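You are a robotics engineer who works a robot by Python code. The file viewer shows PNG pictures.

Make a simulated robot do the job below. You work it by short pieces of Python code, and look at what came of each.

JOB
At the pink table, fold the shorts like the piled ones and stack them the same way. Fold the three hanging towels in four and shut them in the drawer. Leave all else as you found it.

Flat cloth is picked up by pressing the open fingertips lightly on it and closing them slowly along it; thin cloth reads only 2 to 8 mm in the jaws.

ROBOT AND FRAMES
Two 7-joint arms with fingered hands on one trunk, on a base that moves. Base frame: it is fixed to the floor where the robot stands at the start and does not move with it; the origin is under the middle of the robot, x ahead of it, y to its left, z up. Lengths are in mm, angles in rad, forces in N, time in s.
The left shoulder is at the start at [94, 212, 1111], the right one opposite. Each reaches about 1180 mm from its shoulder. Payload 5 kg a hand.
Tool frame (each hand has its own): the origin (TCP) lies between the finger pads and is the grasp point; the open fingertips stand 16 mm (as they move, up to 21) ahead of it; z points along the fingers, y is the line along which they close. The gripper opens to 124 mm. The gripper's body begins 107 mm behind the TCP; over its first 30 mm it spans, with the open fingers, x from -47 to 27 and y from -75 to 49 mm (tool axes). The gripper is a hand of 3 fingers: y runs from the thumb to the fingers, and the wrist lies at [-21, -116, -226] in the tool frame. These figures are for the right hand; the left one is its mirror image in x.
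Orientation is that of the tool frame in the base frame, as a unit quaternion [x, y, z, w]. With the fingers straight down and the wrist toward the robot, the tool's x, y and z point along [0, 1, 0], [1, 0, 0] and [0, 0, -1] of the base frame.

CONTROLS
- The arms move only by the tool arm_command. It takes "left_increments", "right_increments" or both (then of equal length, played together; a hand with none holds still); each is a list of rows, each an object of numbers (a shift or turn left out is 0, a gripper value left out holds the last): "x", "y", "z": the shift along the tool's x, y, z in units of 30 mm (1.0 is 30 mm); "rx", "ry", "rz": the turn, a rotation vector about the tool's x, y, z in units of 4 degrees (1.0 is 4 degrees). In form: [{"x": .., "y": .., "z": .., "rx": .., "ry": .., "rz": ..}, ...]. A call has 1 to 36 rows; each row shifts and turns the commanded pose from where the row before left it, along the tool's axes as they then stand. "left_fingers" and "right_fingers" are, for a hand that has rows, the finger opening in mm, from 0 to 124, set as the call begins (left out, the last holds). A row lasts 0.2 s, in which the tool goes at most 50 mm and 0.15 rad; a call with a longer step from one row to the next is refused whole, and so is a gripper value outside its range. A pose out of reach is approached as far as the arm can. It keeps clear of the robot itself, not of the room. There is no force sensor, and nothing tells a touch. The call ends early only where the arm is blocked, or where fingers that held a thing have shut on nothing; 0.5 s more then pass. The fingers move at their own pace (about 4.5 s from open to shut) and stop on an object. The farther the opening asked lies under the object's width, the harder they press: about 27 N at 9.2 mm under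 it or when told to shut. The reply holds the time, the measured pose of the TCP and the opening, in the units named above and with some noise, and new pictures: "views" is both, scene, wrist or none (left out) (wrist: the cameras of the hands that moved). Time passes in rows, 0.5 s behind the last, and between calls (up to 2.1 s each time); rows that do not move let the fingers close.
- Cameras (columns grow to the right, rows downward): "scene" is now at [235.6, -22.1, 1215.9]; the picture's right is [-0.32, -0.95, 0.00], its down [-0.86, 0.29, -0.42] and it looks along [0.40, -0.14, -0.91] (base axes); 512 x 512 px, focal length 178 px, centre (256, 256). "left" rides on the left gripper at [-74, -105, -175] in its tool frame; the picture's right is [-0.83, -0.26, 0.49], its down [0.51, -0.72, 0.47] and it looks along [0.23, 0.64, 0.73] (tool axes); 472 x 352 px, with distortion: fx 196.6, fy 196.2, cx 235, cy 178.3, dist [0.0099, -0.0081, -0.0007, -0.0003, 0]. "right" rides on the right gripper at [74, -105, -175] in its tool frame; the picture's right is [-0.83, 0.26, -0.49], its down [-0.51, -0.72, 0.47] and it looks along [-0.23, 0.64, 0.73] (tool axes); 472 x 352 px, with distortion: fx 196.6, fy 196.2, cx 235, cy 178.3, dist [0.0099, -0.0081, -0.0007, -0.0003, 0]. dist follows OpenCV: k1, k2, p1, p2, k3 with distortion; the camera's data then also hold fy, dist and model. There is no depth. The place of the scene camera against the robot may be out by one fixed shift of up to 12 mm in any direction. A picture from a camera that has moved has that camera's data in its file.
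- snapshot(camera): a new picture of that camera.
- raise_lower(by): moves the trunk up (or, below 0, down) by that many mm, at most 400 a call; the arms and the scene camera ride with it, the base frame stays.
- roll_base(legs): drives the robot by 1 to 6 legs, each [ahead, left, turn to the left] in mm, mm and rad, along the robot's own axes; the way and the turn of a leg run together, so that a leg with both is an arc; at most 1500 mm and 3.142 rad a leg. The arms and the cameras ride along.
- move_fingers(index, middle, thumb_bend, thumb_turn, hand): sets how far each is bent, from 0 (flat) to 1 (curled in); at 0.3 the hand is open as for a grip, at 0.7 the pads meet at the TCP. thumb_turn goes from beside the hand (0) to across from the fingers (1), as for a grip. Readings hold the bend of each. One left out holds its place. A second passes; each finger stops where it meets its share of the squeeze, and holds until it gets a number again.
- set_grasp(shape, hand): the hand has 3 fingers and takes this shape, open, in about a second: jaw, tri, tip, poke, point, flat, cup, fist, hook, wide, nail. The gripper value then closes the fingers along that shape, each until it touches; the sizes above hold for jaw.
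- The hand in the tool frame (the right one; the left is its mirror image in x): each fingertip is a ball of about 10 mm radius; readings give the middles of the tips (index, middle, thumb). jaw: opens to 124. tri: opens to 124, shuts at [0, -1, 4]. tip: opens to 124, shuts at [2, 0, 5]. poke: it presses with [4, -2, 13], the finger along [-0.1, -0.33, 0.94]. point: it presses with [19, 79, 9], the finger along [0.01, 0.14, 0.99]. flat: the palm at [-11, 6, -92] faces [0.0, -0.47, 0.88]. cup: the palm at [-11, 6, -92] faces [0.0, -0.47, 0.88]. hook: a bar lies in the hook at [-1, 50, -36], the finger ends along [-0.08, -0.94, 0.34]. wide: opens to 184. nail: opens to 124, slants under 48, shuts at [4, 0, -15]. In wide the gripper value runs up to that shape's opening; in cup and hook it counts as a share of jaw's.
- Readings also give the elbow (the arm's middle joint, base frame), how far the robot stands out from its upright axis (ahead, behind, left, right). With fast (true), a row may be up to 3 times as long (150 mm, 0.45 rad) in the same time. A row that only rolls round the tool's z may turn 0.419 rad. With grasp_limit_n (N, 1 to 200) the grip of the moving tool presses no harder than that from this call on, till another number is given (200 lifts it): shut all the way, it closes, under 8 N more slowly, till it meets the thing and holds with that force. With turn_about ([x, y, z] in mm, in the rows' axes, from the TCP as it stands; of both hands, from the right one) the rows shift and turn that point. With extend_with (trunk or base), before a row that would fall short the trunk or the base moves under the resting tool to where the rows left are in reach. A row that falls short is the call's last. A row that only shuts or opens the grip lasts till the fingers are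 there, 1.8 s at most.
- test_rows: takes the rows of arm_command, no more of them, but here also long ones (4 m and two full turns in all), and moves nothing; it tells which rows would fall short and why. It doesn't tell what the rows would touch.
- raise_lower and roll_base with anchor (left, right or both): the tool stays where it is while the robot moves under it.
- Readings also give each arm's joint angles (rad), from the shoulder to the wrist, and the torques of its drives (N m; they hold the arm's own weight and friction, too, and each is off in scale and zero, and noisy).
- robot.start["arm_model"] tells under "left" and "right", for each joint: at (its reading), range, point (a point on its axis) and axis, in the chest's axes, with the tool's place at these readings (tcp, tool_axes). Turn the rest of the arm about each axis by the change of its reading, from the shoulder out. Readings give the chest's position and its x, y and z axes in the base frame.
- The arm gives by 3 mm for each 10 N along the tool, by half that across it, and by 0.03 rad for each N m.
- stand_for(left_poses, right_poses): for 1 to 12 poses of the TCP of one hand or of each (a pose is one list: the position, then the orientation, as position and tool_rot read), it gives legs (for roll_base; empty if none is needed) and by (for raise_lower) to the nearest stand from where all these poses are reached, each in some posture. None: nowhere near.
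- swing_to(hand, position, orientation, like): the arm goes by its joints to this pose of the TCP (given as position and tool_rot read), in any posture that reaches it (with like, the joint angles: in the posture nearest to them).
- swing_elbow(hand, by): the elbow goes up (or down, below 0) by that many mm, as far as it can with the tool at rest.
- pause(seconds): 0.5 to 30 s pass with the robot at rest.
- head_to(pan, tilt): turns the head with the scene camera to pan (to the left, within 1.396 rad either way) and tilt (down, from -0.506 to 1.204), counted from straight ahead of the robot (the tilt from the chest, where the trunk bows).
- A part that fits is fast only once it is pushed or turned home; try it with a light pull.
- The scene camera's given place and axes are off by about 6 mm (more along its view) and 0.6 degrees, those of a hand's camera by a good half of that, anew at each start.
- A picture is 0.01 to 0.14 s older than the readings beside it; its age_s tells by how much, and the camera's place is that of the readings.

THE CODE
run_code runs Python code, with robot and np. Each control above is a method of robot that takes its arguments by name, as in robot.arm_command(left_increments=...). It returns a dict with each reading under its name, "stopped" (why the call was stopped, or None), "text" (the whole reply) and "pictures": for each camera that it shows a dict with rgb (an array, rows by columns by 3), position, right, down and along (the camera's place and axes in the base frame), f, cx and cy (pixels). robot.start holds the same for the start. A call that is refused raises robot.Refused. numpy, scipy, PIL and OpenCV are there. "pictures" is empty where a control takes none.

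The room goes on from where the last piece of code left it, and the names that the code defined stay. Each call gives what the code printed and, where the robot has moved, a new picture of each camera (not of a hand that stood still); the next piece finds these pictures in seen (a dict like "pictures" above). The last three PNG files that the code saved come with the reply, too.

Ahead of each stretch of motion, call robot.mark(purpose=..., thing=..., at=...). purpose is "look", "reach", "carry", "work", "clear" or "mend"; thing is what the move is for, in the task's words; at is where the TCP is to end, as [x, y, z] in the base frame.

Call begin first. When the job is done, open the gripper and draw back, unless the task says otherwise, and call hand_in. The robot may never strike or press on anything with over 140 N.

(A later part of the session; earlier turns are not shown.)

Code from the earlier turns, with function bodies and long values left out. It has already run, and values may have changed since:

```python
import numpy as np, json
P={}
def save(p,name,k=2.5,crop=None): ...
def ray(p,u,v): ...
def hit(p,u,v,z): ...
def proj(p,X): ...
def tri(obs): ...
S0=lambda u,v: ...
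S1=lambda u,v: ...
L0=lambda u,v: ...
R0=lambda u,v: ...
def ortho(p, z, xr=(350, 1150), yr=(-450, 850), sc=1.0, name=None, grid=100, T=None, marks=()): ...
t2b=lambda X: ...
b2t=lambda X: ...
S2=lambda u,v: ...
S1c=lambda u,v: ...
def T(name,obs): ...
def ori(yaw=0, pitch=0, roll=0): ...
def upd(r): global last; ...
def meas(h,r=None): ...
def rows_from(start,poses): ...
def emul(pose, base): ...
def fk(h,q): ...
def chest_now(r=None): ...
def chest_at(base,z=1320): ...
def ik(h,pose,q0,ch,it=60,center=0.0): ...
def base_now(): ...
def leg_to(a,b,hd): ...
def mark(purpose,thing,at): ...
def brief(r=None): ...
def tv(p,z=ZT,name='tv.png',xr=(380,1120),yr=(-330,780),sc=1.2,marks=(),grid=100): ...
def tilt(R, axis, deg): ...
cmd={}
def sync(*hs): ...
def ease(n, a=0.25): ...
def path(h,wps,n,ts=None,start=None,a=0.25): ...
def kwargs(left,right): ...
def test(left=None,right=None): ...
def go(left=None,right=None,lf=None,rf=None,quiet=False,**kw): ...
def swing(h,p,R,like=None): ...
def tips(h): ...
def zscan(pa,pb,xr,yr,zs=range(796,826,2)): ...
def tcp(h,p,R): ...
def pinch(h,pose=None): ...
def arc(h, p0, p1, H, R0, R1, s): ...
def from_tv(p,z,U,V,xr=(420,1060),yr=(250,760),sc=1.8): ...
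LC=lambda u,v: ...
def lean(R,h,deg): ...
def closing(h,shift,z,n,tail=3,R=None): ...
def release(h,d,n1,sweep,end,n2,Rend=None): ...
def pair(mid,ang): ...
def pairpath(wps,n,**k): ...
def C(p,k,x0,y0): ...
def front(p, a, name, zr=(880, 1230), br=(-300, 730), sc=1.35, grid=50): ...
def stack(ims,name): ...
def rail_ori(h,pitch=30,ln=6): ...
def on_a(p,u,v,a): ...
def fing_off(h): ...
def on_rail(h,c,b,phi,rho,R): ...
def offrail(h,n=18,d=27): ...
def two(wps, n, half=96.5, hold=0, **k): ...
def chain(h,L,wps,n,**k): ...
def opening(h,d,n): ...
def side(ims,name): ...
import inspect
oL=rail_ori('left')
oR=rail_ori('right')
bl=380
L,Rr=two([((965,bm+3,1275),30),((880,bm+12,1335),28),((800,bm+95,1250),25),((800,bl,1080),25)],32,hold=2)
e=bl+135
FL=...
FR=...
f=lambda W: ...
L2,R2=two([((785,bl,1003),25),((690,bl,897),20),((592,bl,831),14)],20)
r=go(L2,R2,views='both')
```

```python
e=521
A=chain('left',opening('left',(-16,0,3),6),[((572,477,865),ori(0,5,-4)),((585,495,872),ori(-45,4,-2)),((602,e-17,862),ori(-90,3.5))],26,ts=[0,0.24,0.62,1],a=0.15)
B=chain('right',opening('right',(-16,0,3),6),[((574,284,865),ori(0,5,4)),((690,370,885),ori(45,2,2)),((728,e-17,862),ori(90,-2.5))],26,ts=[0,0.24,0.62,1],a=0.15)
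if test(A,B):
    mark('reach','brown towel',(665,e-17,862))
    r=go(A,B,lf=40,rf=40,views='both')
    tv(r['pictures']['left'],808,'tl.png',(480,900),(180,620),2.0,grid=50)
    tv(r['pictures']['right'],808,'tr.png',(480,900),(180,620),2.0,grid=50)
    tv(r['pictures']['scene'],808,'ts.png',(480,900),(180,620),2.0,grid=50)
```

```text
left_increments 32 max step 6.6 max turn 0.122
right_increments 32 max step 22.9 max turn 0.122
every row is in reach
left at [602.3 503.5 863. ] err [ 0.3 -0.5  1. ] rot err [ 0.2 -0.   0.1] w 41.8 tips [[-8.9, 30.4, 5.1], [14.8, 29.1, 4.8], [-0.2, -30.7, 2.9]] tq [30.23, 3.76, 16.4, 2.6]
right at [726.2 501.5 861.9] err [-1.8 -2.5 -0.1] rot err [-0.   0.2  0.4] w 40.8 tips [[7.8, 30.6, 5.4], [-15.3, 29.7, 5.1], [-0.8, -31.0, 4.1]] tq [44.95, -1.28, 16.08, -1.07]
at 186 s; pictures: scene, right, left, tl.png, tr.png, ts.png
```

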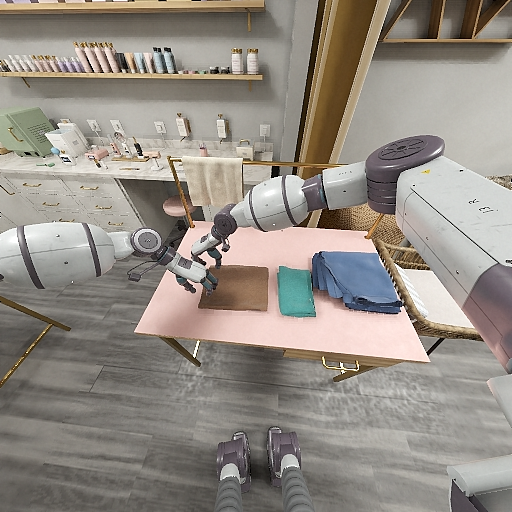

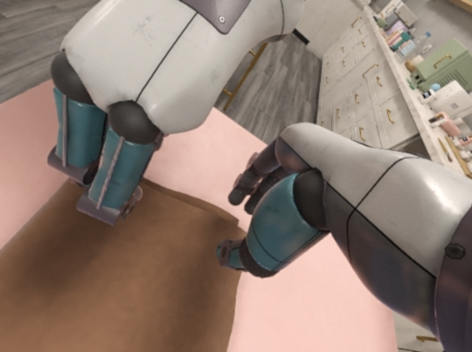

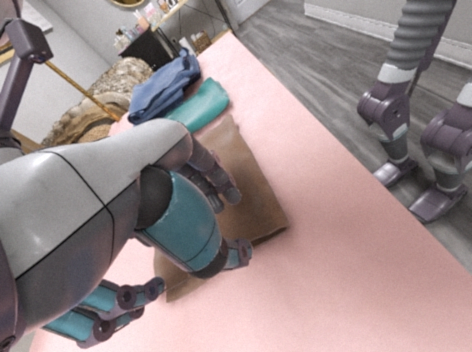

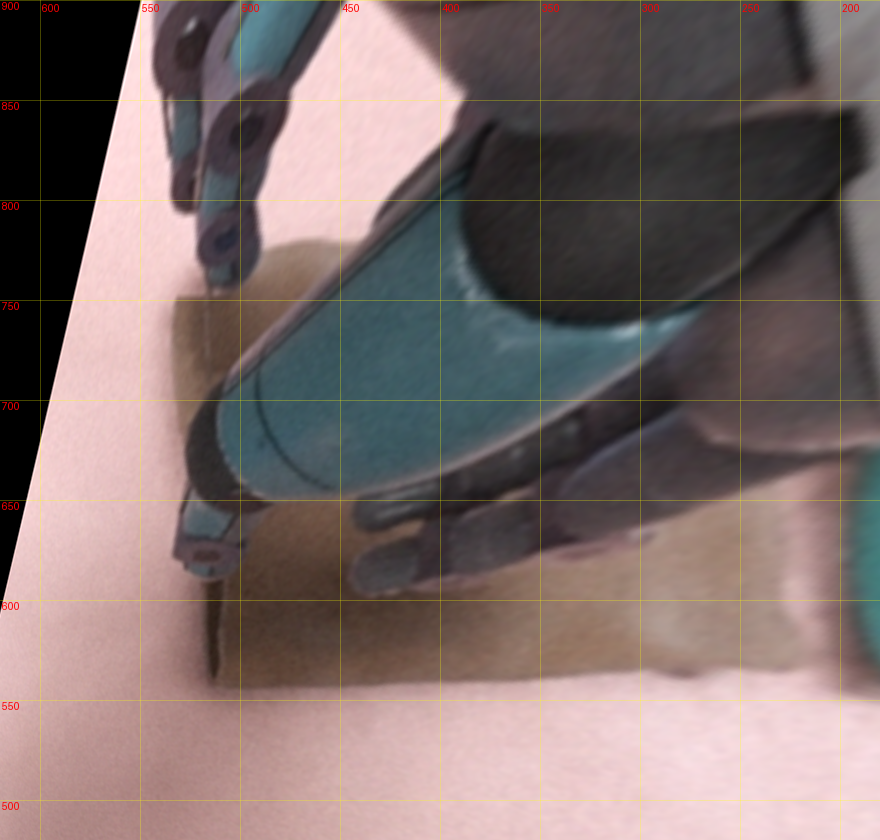

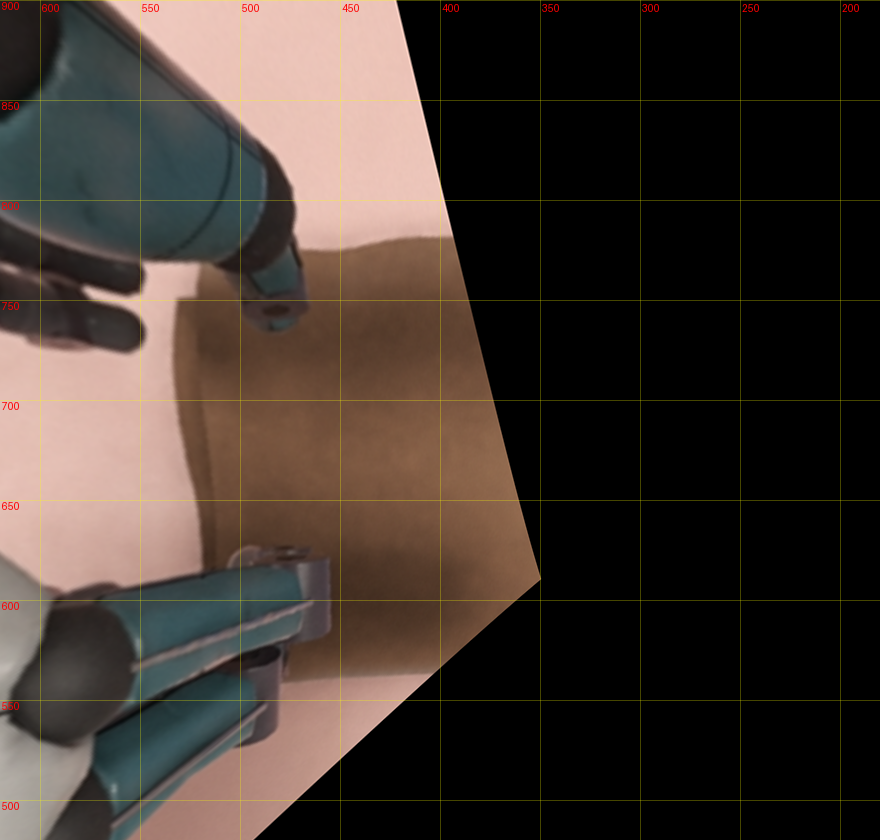

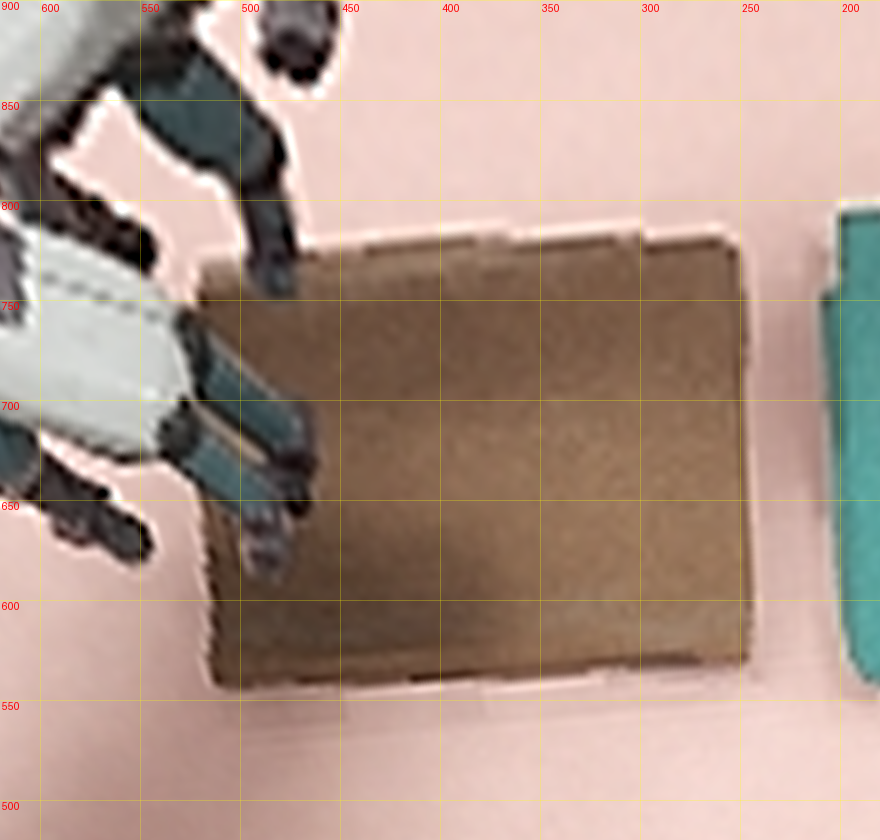

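```python
mark('reach','brown towel',(660,508,817))
A=path('left',[((599,501,819.5),ori(-90,3.5))],6);B=path('right',[((722,517,815.5),ori(90,-2.5))],6)
go(A,B)
r=go(closing('left',(0,-19),819.5,7),closing('right',(0,-19),815.5,7),lf=0,rf=0,views='both')
save(r['pictures']['left'],'l.png',2);save(r['pictures']['right'],'r.png',2)
tv(r['pictures']['scene'],808,'ts.png',(480,900),(180,620),2.0,grid=50)
```

```text
left at [598.6 500.  822.3] err [-0.4 -1.   2.8] rot err [-0.1 -0.   0.2] w 41.8 tips [[-8.3, 29.0, 5.4], [15.9, 29.5, 4.1], [-0.2, -30.7, 2.9]] tq [27.32, 4.31, 12.42, 2.93]
right at [720.7 513.9 818.9] err [-1.3 -3.1  3.4] rot err [-0.3  0.1  0.2] w 41.1 tips [[7.8, 30.6, 5.4], [-15.3, 29.7, 5.1], [0.6, -33.1, 3.9]] tq [40.54, -2.93, 11.38, -1.34]
left at [598.7 479.9 823.6] err [-0.3 -2.1  4.1] rot err [-0.1 -0.   0.1] w 0.0 tips [[-7.8, 3.0, 4.9], [15.6, 5.3, 5.2], [1.2, -20.2, 3.0]] tq [26.39, 5.02, 11.22, 1.28]
right at [719.4 495.3 818.7] err [-2.6 -2.7  3.2] rot err [-0.1  0.1  0.2] w 1.0 tips [[8.3, 0.8, 4.1], [-14.0, 1.8, 4.2], [-0.1, -20.3, 3.1]] tq [40.03, -0.6, 12.12, -1.97]
at 191 s; pictures: scene, right, left, l.png, r.png, ts.png
```

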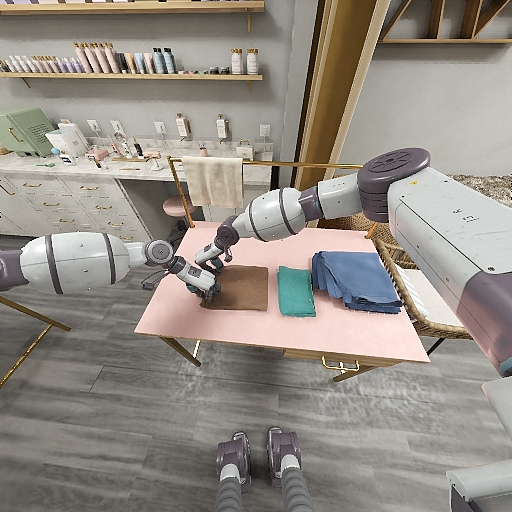

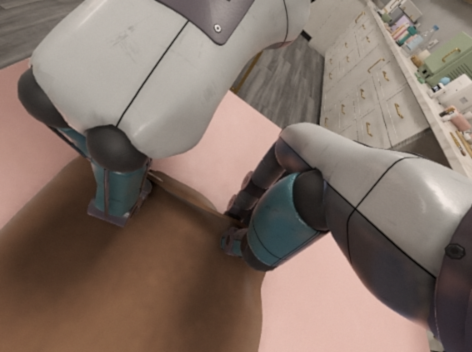

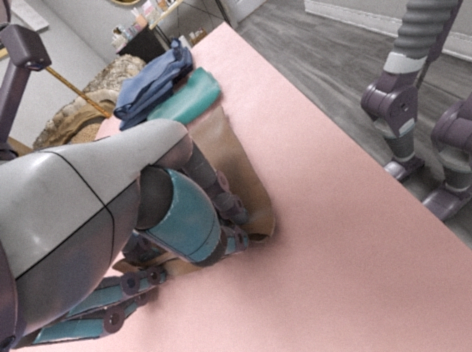

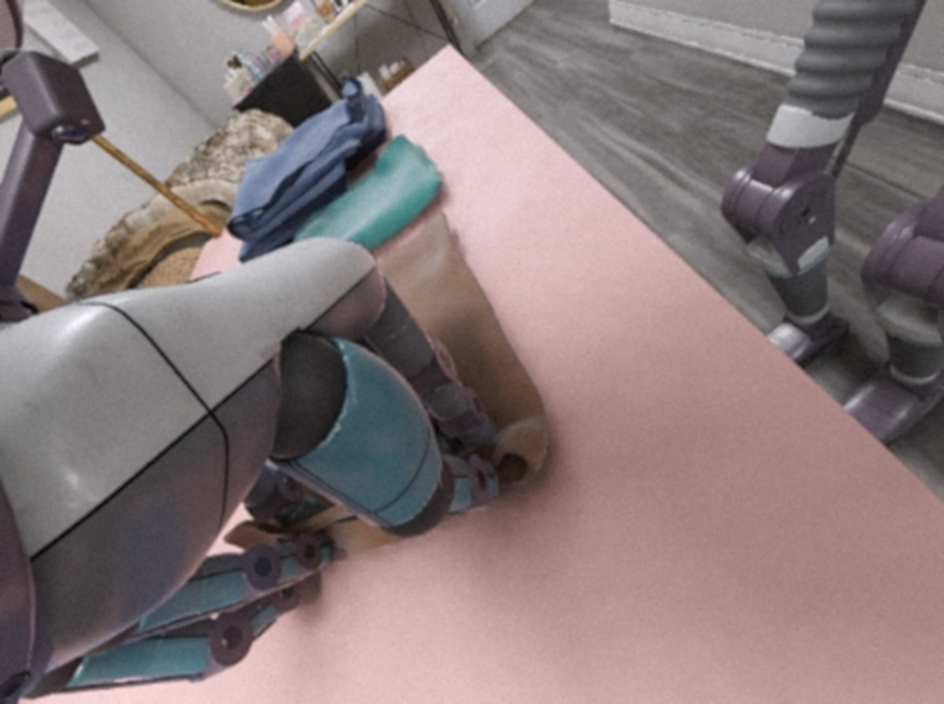

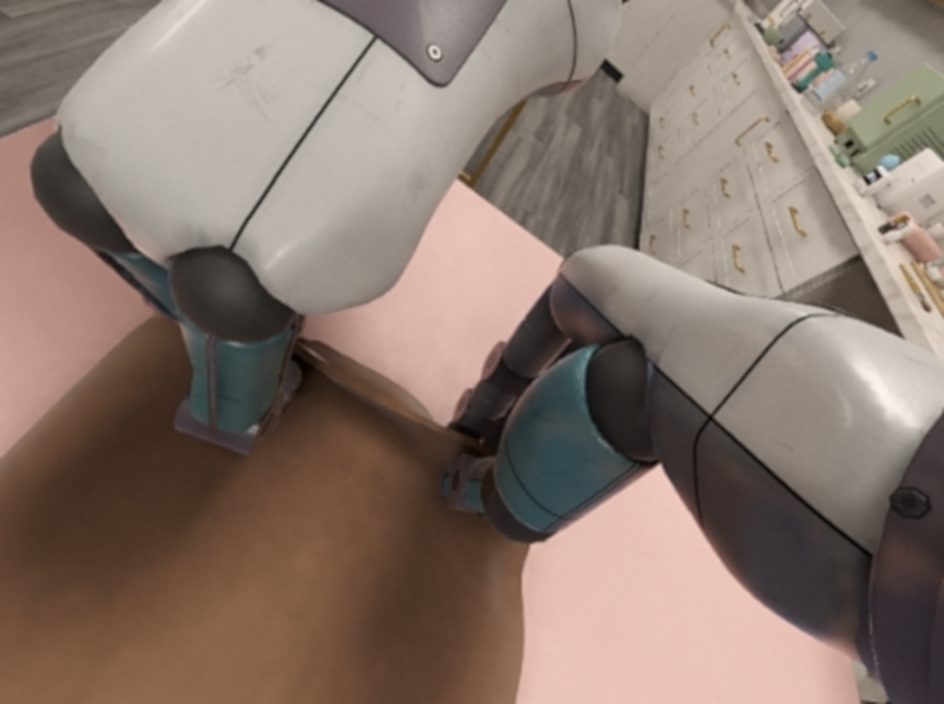

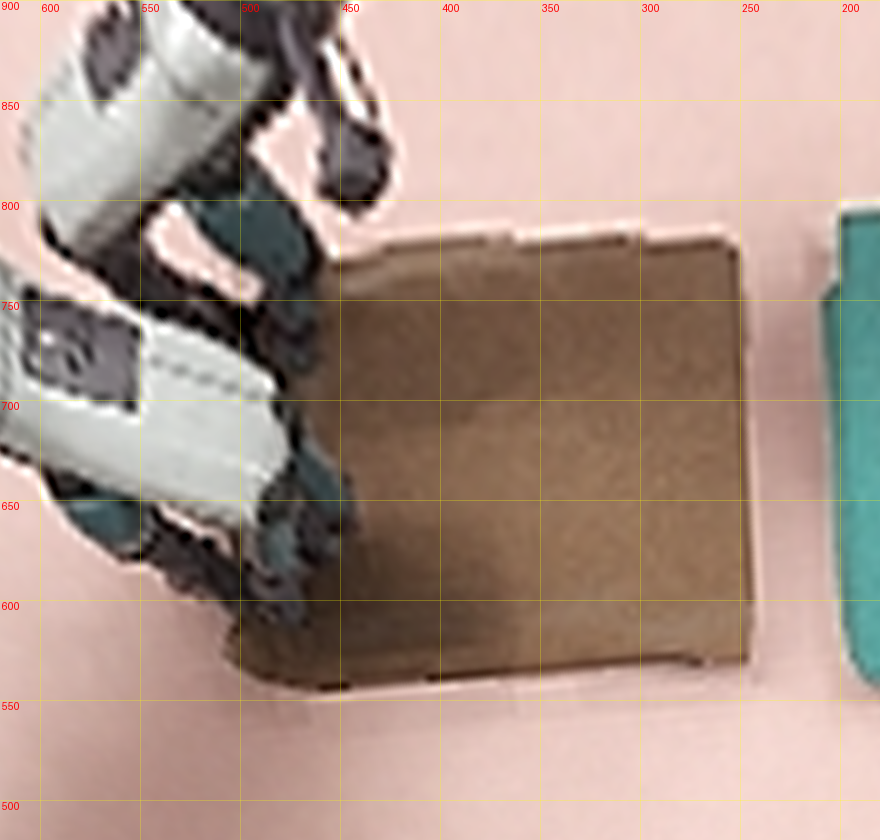

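```python
PO={'left':[3,-8,4],'right':[-3,-9,4]}
re=248
pl=pinch('left');pr=pinch('right');print(pl,pr)
A=arc('left',pl,(pl[0]+8,re+42,834),72,cmd['left'][1],ori(-90,-6),ease(18))
B=arc('right',pr,(pr[0]+7,re+48,830),72,cmd['right'][1],ori(90,6),ease(18))
if test(A,B):
    mark('work','brown towel',(670,re+45,834))
    r=go(A,B,views='both')
    save(r['pictures']['left'],'l.png',2);save(r['pictures']['right'],'r.png',2)
    tv(r['pictures']['scene'],815,'ts.png',(480,900),(130,570),2.0,grid=50)
```

```text
[602.   489.74 815.02] [725.   488.83 811.9 ]
left_increments 18 max step 21.3 max turn 0.012
right_increments 18 max step 20.7 max turn 0.011
every row is in reach
left at [607.7 280.3 837.9] err [ 0.7 -1.3  0.8] rot err [0.2 0.1 0.1] w 0.0 tips [[-8.4, 2.6, 4.9], [14.2, 2.3, 4.2], [1.4, -17.1, 4.1]] tq [35.89, 1.0, 15.58, 1.6]
right at [728.4 301.6 836.6] err [-0.6 -3.   1.7] rot err [-0.3  0.   0.2] w 0.0 tips [[7.4, 1.3, 3.8], [-16.2, 1.3, 4.7], [-1.3, -19.4, 3.0]] tq [37.05, -0.19, 14.29, 0.77]
at 196 s; pictures: scene, right, left, l.png, r.png, ts.png
```

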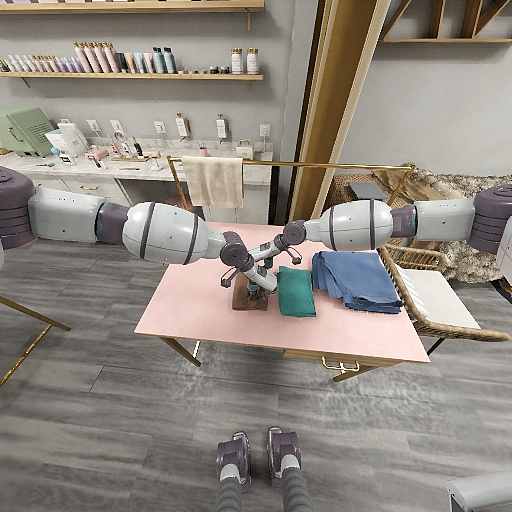

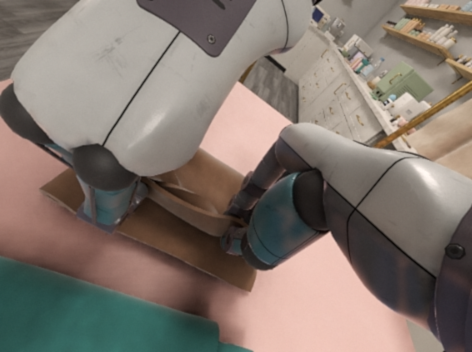

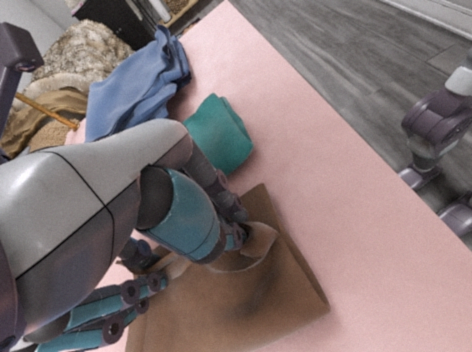

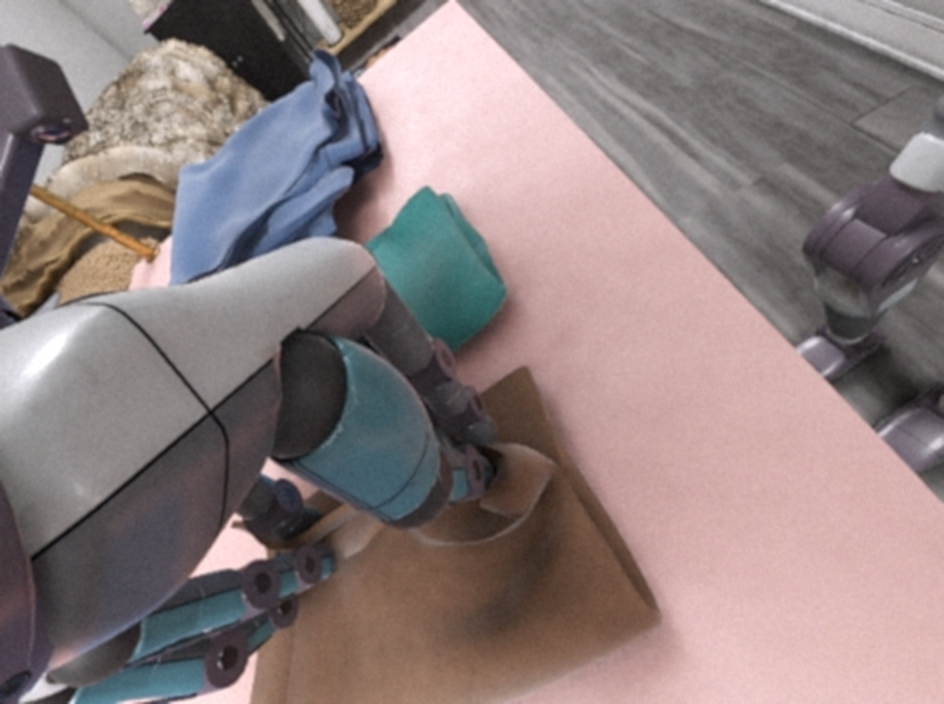

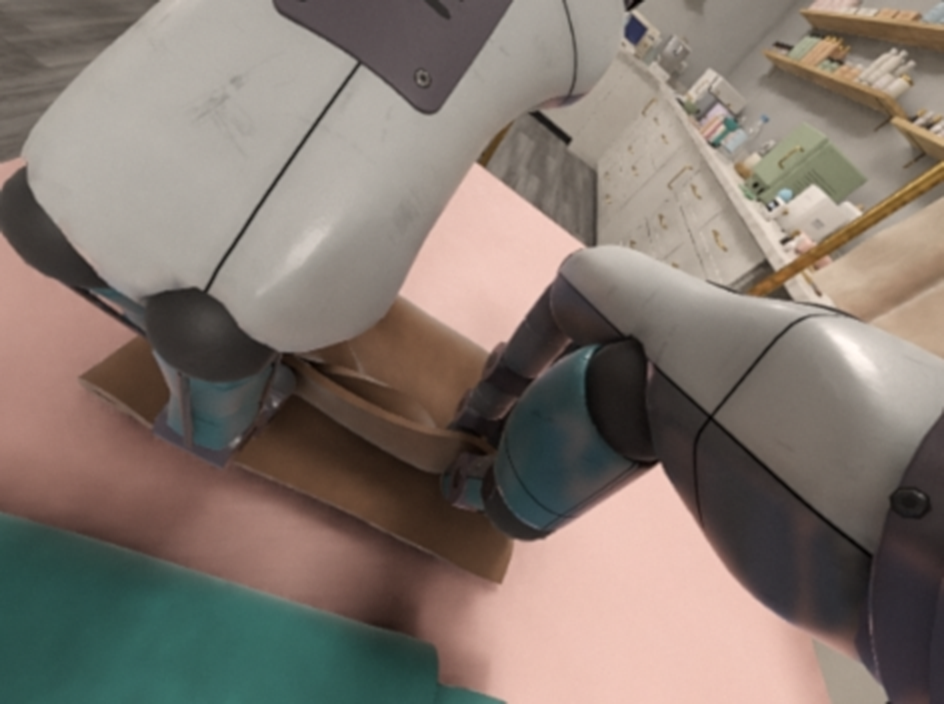

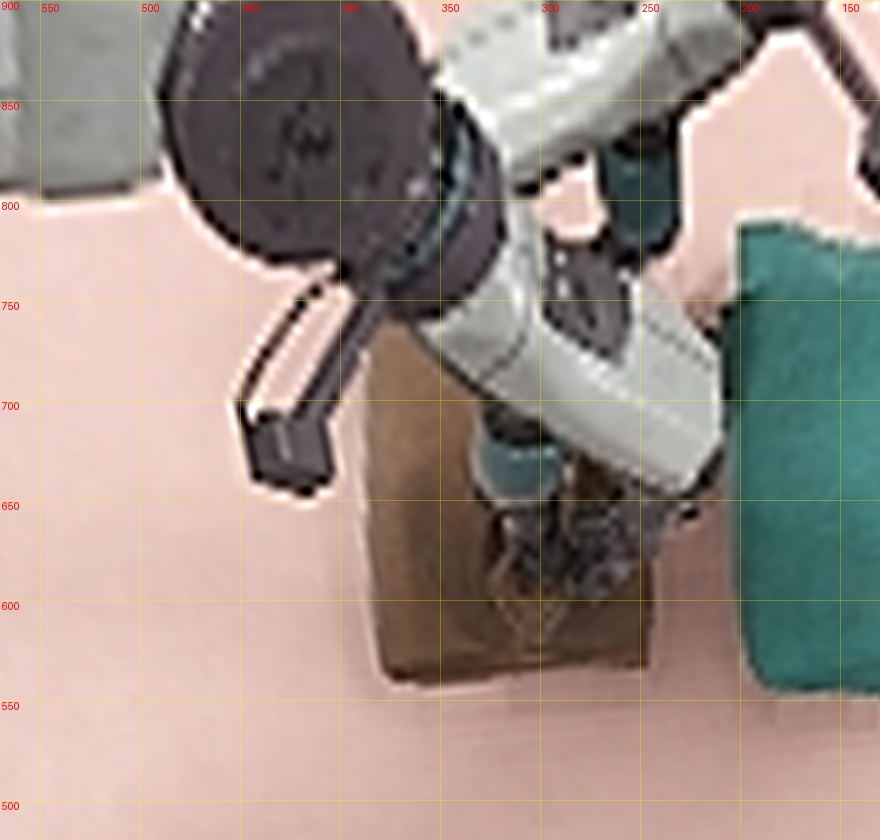

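```python
tv(seen['scene'],0,'floor.png',(-300,1300),(-500,1500),0.5,grid=100)
print(base_now())
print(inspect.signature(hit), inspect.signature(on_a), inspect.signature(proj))
front(P['r13'],1027,'f1.png',(880,1230),(330,730),2.2,50)
front(P['l13'],1027,'f2.png',(880,1230),(330,730),2.2,50)
```

```text
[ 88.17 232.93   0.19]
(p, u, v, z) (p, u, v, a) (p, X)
at 196 s; pictures: floor.png, f1.png, f2.png
```

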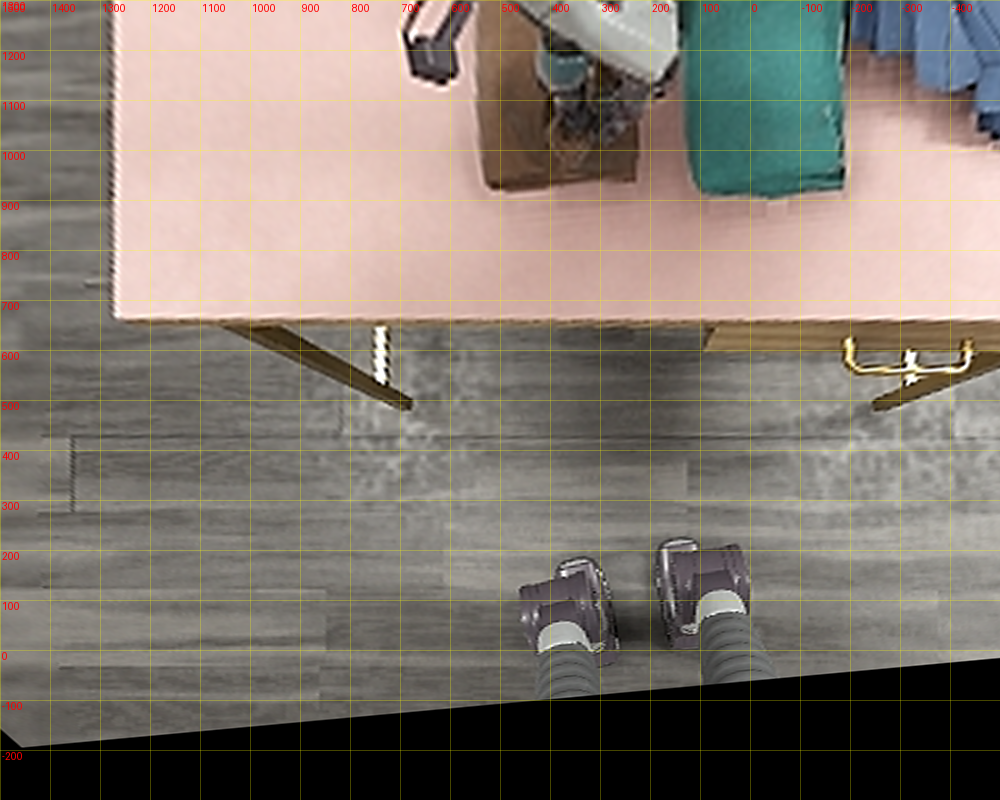

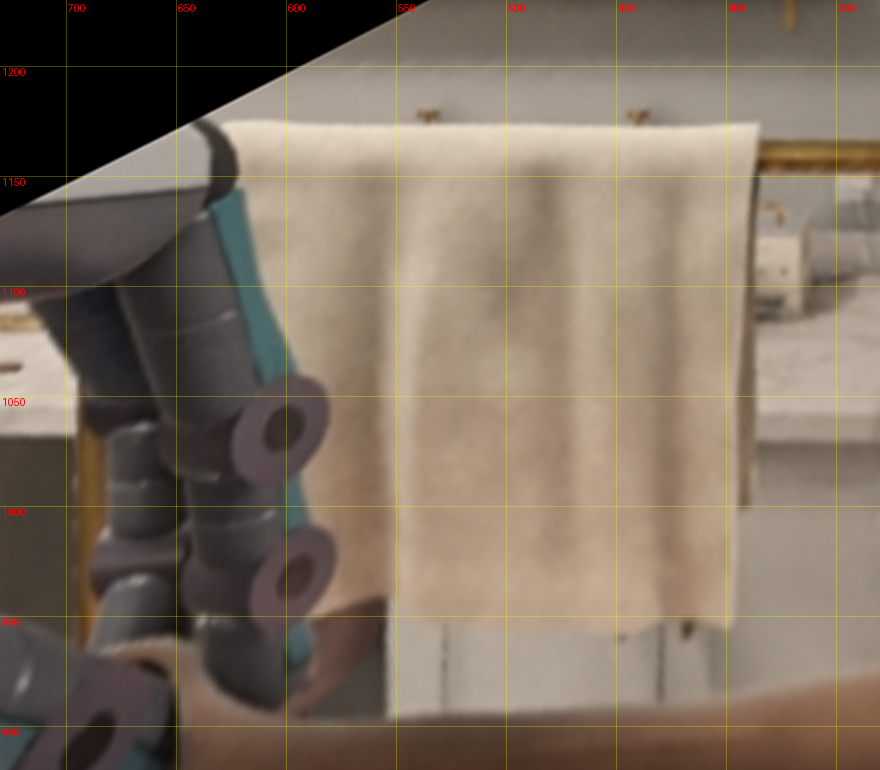

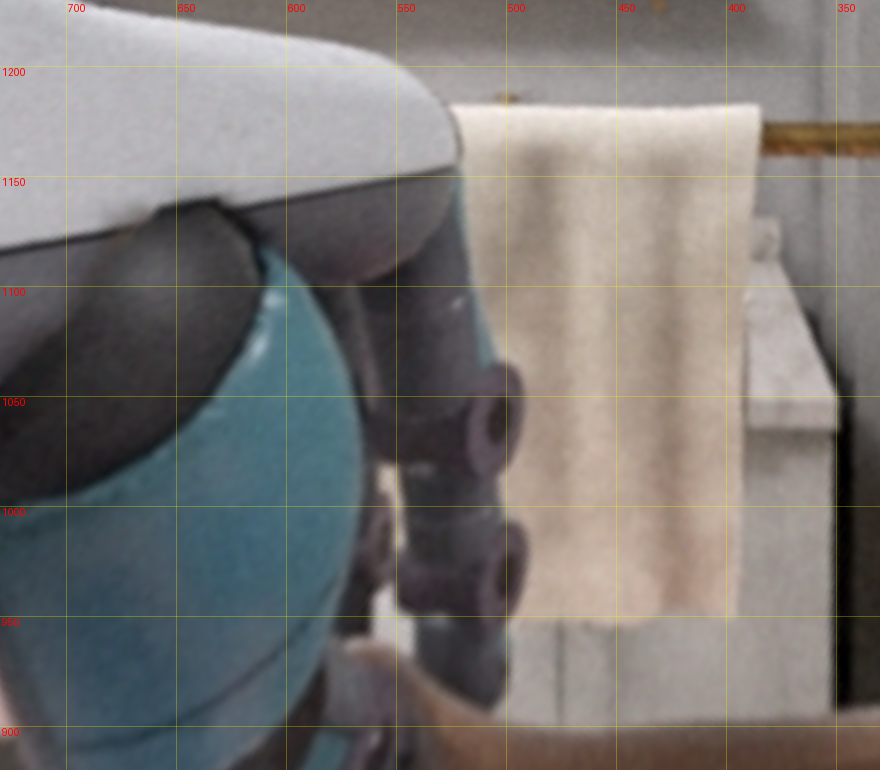

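```python
def rel2(h,mid,Rm,end,Re,n2=26,sw=(0,-33,6)):
    p,R=cmd[h];d=np.array([0,-17,0.])
    L=[(p+d*i/5,R) for i in range(1,6)]
    q=L[-1][0]
    L+=[(q+np.array(sw)*f,R) for f in (0.2,0.45,0.72,1.0)]
    q=L[-1][0]
    L+=path(h,[(q+[3,-10,30],R),(mid,Rm),(end,Re)],n2,ts=[0,0.12,0.55,1],start=L[-1],a=0.12)
    return L
A=rel2('left',(730,275,1060),ori(-45,12,-3),(900,303,1240),oL)
B=rel2('right',(810,150,1060),ori(45,15,3),(900,111,1240),oR)
test(A,B)
d=[np.linalg.norm(a[0]-b[0]) for a,b in zip(A,B)];print(np.round(d))
def camp(h,pose): return pose[0]+pose[1].apply([-74 if h=='left' else 74,-105,-175])
def body(h,pose):
    s=-1 if h=='left' else 1
    pts=[[0,0,0],[0,35,0],[0,-35,0],[0,45,-60],[0,-55,-60],[0,20,-110],[0,-30,-130],[-10*s,-70,-180],[-21*s,-116,-226],[74*s,-105,-175],[40*s,-110,-195]]
    return pose[0]+pose[1].apply(pts)
def gap(A,B): return np.array([np.min(np.linalg.norm(body('left',a)[:,None]-body('right',b)[None],axis=2)) for a,b in zip(A,B)])
print(gap(A,B).round())
```

```text
left_increments 35 max step 26.8 max turn 0.113
right_increments 35 max step 25.8 max turn 0.106
every row is in reach
[124. 124. 124. 124. 124. 124. 124. 124. 124. 124. 125. 125. 124. 123. 120. 117. 116. 117. 121. 127. 134. 142. 148. 152. 157. 162. 167. 172. 176. 181. 185.
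 188. 190. 192. 192.]
[ 99.  99.  99.  99.  99.  99.  99.  99.  99.  99.  98.  97.  99. 102. 107. 108. 102.  99.  95.  96. 100. 105. 110. 116. 122. 130. 138. 146. 155. 156. 136.
 115.  98.  86.  81.]
at 196 s; pictures: scene
```

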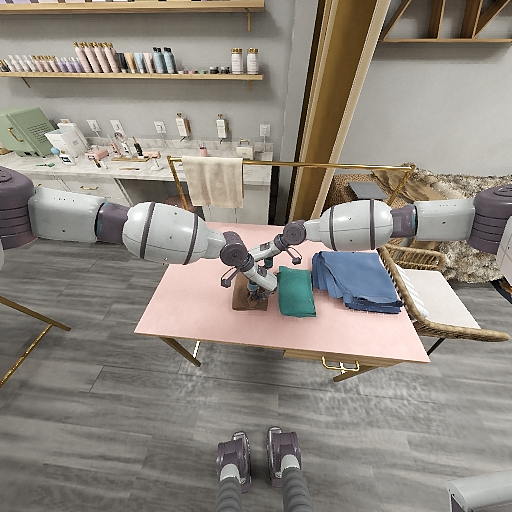

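```python
def rel3(h,end,Re,n2=9,sw=(0,-33,6)):
    p,R=cmd[h];d=np.array([0,-17,0.])
    L=[(p+d*i/5,R) for i in range(1,6)]
    q=L[-1][0]
    L+=[(q+np.array(sw)*f,R) for f in (0.2,0.45,0.72,1.0)]
    q=L[-1][0]
    L+=path(h,[(q+[3,-10,28],R),(end,Re)],n2,ts=[0,0.35,1],start=L[-1],a=0.12)
    return L
A=rel3('left',(640,240,945),ori(-72,0,-1))
B=rel3('right',(765,200,945),ori(72,8,1))
print(gap(A,B).round())
if test(A,B):
    mark('clear','brown towel',(700,220,945))
    r=go(A,B,lf=28,rf=28,views='both')
    save(r['pictures']['left'],'l.png',2);save(r['pictures']['right'],'r.png',2)
    tv(r['pictures']['scene'],815,'ts.png',(480,900),(30,470),2.0,grid=50)
```

```text
[ 99.  99.  99.  99.  99.  99.  99.  99.  99.  98.  97.  98. 102. 105. 109. 109. 107. 109.]
left_increments 18 max step 18.7 max turn 0.095
right_increments 18 max step 21.4 max turn 0.09
every row is in reach
left at [641.1 239.2 945.4] err [ 1.1 -0.8  0.4] rot err [ 0.2 -0.   0.1] w 29.9 tips [[-7.8, 23.9, 3.7], [15.0, 23.8, 4.7], [-0.5, -24.8, 3.9]] tq [37.23, 0.95, 16.85, 0.22]
right at [764.8 197.8 944.3] err [-0.2 -2.2 -0.7] rot err [-0.1  0.2  0.3] w 27.2 tips [[8.5, 23.0, 5.4], [-15.0, 23.7, 4.9], [-0.1, -24.0, 4.1]] tq [33.33, -2.75, 16.46, 0.47]
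at 200 s; pictures: scene, right, left, l.png, r.png, ts.png
```

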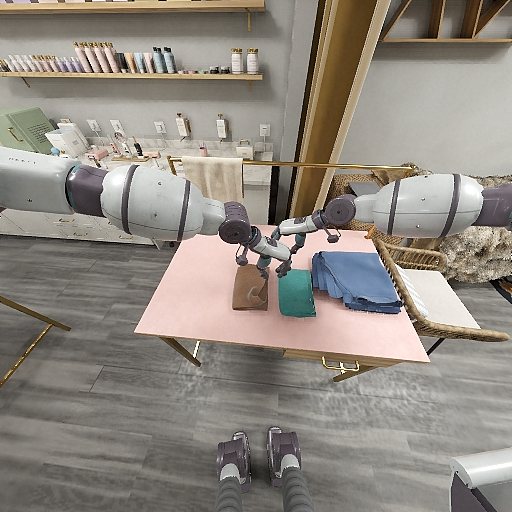

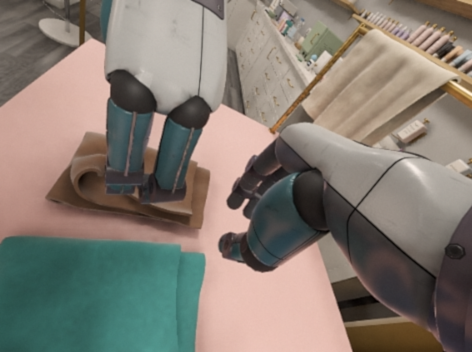

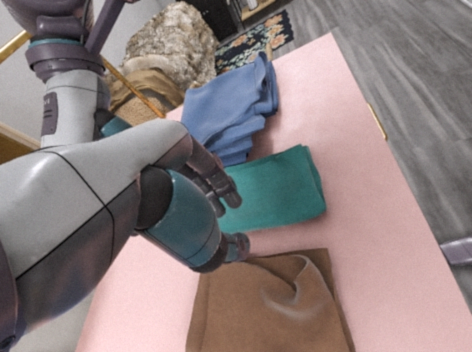

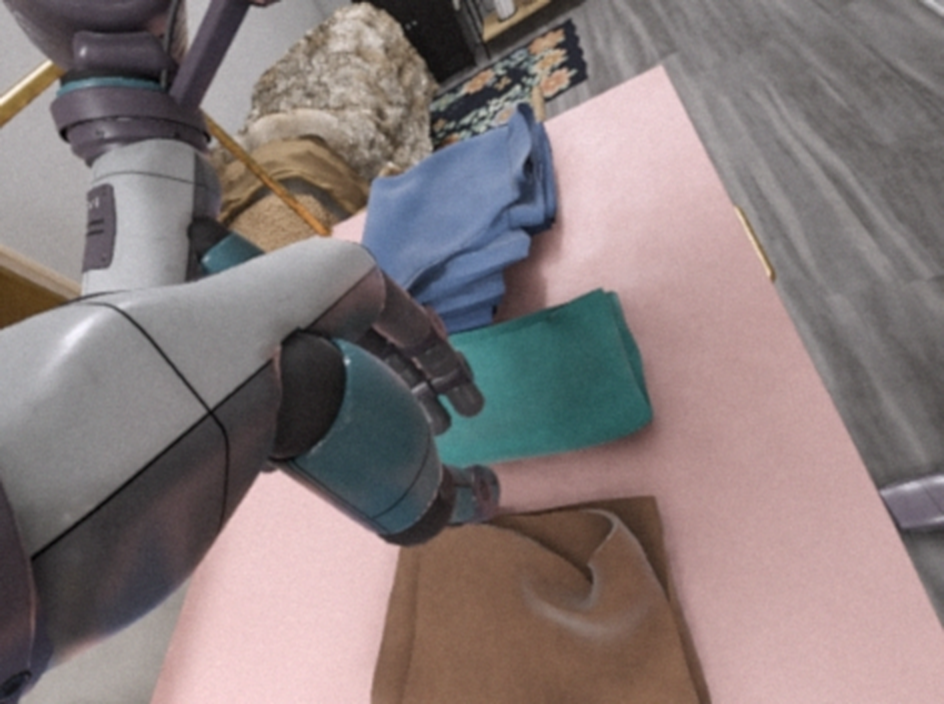

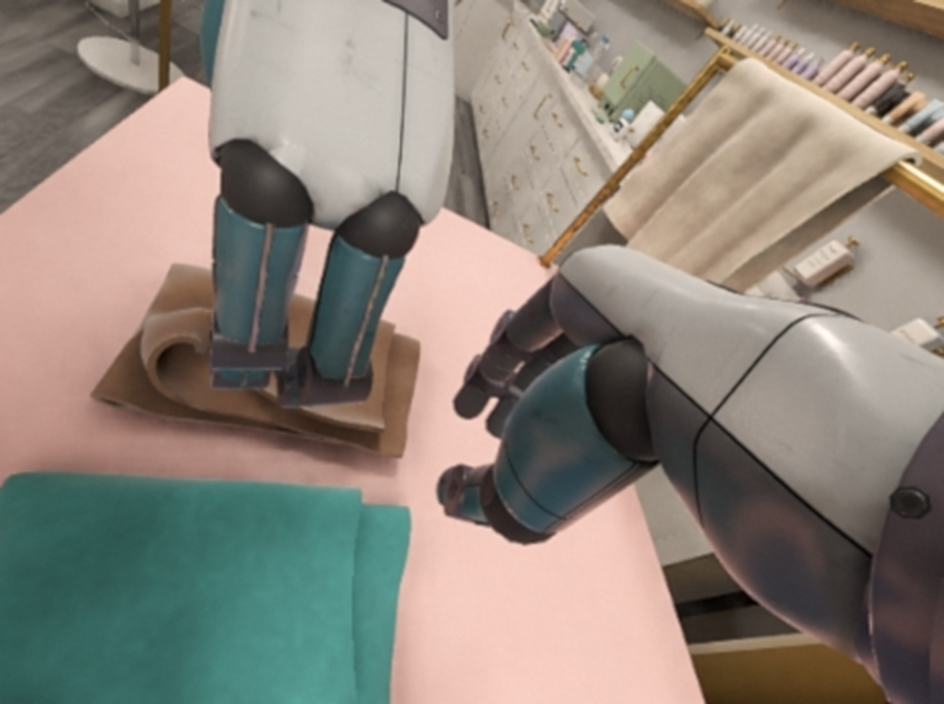

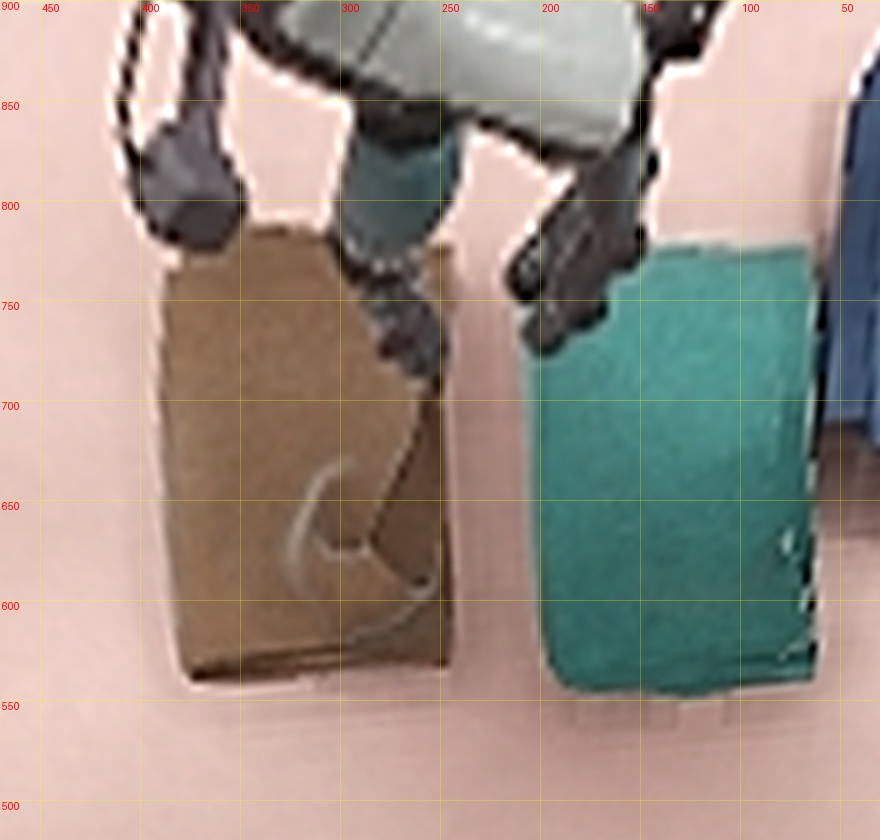

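```python
P['l14']=r['pictures']['left'];P['r14']=r['pictures']['right'];P['s14']=r['pictures']['scene']
save(P['l14'],'l.png',6,(200,220,370,352));save(P['r14'],'r.png',5,(30,110,230,250));save(P['s14'],'s.png',12,(220,255,290,320))
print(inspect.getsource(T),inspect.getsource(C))
```

```text
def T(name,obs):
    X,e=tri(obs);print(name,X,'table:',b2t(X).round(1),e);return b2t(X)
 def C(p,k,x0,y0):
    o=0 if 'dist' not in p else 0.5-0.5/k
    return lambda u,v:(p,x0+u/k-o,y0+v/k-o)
at 200 s; pictures: l.png, r.png, s.png
```

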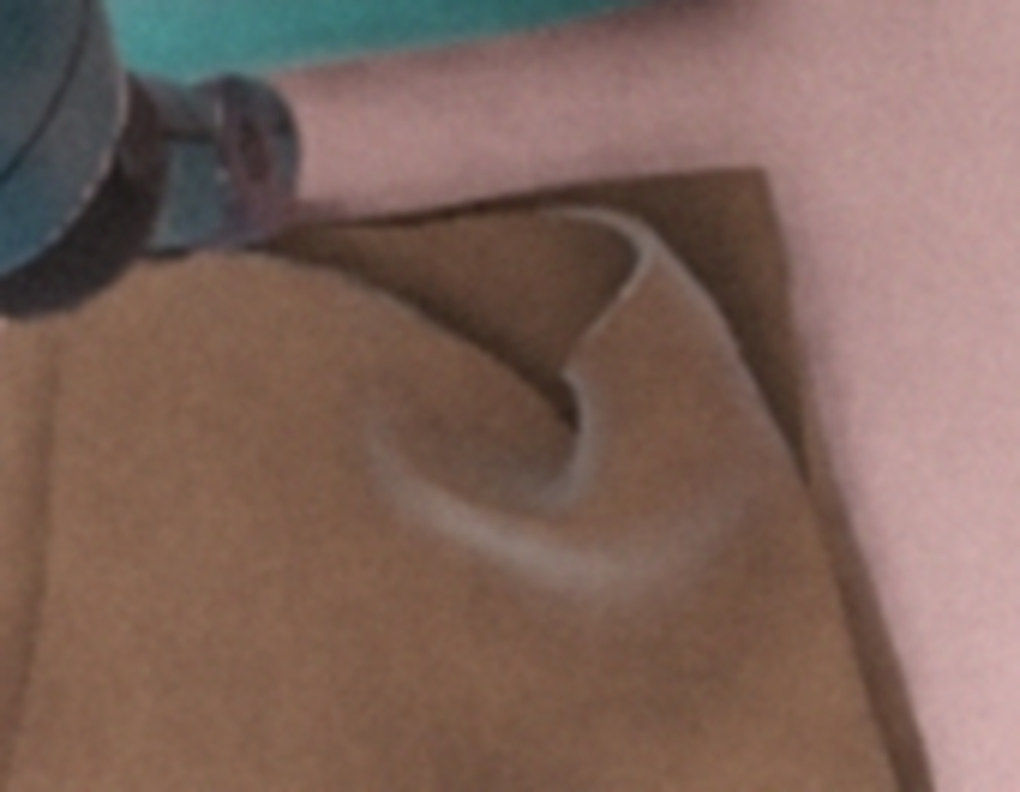

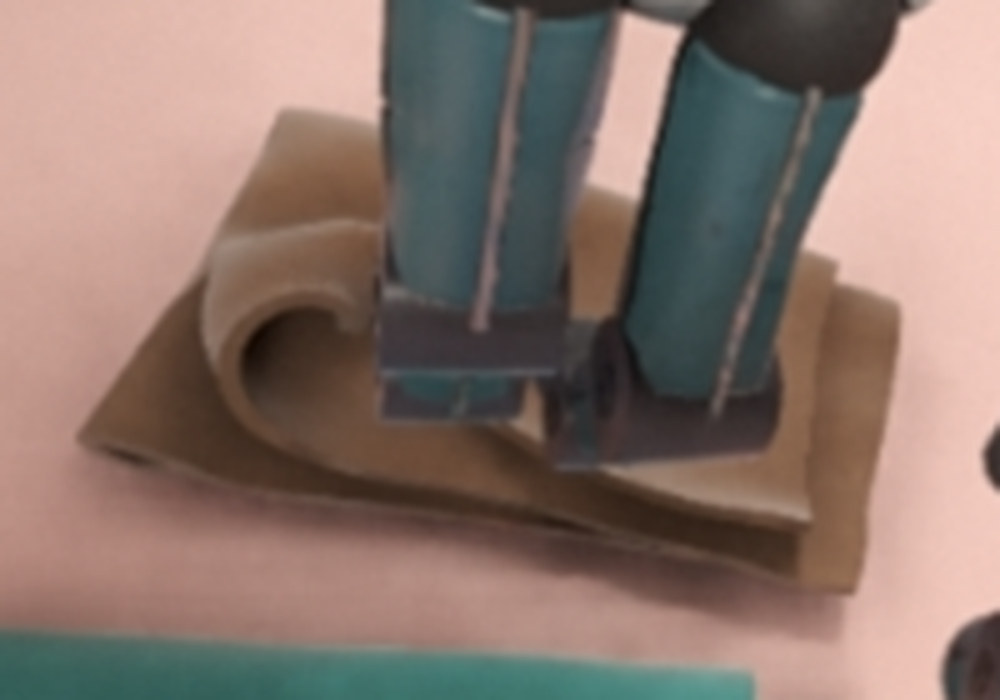

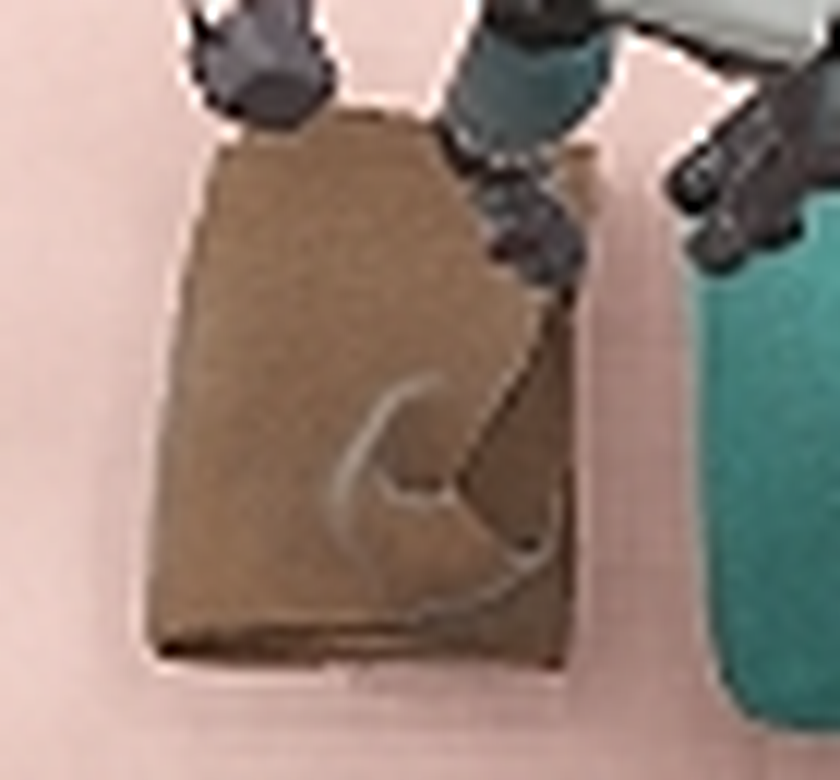

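```python
cl=C(P['l14'],6,200,220);cr=C(P['r14'],5,30,110);cs=C(P['s14'],12,220,255)
T('pleat tip',[cl(563,372),cr(345,328),cs(455,488)])
T('pleat tip lr',[cl(563,372),cr(345,328)])
T('loop',[cl(645,245),cr(232,350),cs(540,552)])
T('loop lr',[cl(645,245),cr(232,350)])
T('corner',[cl(765,168),cr(78,437),cs(565,665)])
T('corner lr',[cl(765,168),cr(78,437)])
T('crest',[cl(600,580),cr(300,228),cs(338,500)])
for n,(u,v) in dict(a=(810,525),b=(800,575),c=(855,592),d=(838,260),e=(898,305),f=(283,110)).items(): print(n,b2t(hit(*cr(u,v),815)).round())
```

```text
pleat tip [638.  228.7 835.2] table: [613.6 287.7 835.2] [4.6, 0.5, 4.3]
pleat tip lr [637.2 232.2 829.5] table: [612.5 291.1 829.5] [0.7, 0.7]
loop [614.3 206.7 842.3] table: [592.1 263.6 842.3] [6.4, 4.9, 8.0]
loop lr [614.2 212.3 837.5] table: [591.5 269.2 837.5] [3.1, 3.1]
corner [587.9 193.9 815.8] table: [567.  248.4 815.8] [4.1, 3.4, 3.3]
corner lr [587.2 196.1 812.6] table: [566.1 250.5 812.6] [3.1, 3.1]
crest [629.5 263.2 841.1] table: [601.9 321.3 841.1] [8.1, 10.4, 3.3]
a [759. 268. 815.]
b [756. 249. 815.]
c [776. 247. 815.]
d [762. 397. 815.]
e [790. 382. 815.]
f [568. 381. 815.]
at 200 s; pictures: none, as the robot has not moved
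```

```python
RL=ori(-80,1,9);RR=ori(80,-2.5,-4)
A=path('left',[((655,285,880),RL),((657,298,832),RL)],10,ts=[0,0.6,1])
B=path('right',[((752,280,875),RR),((750,296,826),RR)],10,ts=[0,0.6,1])
A2=path('left',[((600,285,831),RL),((552,268,831),RL),((538,266,850),RL)],14,start=A[-1],a=0.15)
B2=[B[-1]]*14
print(gap(A+A2,B+B2).round())
if test(A+A2,B+B2):
    mark('mend','brown towel',(538,266,850))
    r=go(A+A2,B+B2,lf=16,views='both')
    save(r['pictures']['left'],'l.png',2);save(r['pictures']['right'],'r.png',2)
    tv(r['pictures']['scene'],815,'ts.png',(480,900),(30,470),2.0,grid=50)
```

```text
[106. 101.  95.  91.  87.  85.  83.  81.  81.  81.  84.  86.  87.  90.  94.  98. 103. 110. 117. 124. 130. 133. 134. 134.]
left_increments 24 max step 17.6 max turn 0.063
right_increments 24 max step 24.9 max turn 0.069
every row is in reach
left at [538.2 265.6 851.2] err [ 0.2 -0.4  1.2] rot err [-0.1 -0.   0.3] w 15.6 tips [[-7.2, 17.4, 5.2], [16.2, 16.7, 4.2], [0.6, -19.6, 3.6]] tq [30.8, 1.61, 13.2, 5.26]
right at [748.5 294.5 828.6] err [-1.5 -1.5  2.6] rot err [0.1 0.2 0.3] w 27.5 tips [[8.4, 23.9, 5.0], [-15.0, 23.7, 4.9], [1.2, -25.4, 3.9]] tq [36.61, -2.09, 13.34, -0.69]
at 205 s; pictures: scene, right, left, l.png, r.png, ts.png
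```

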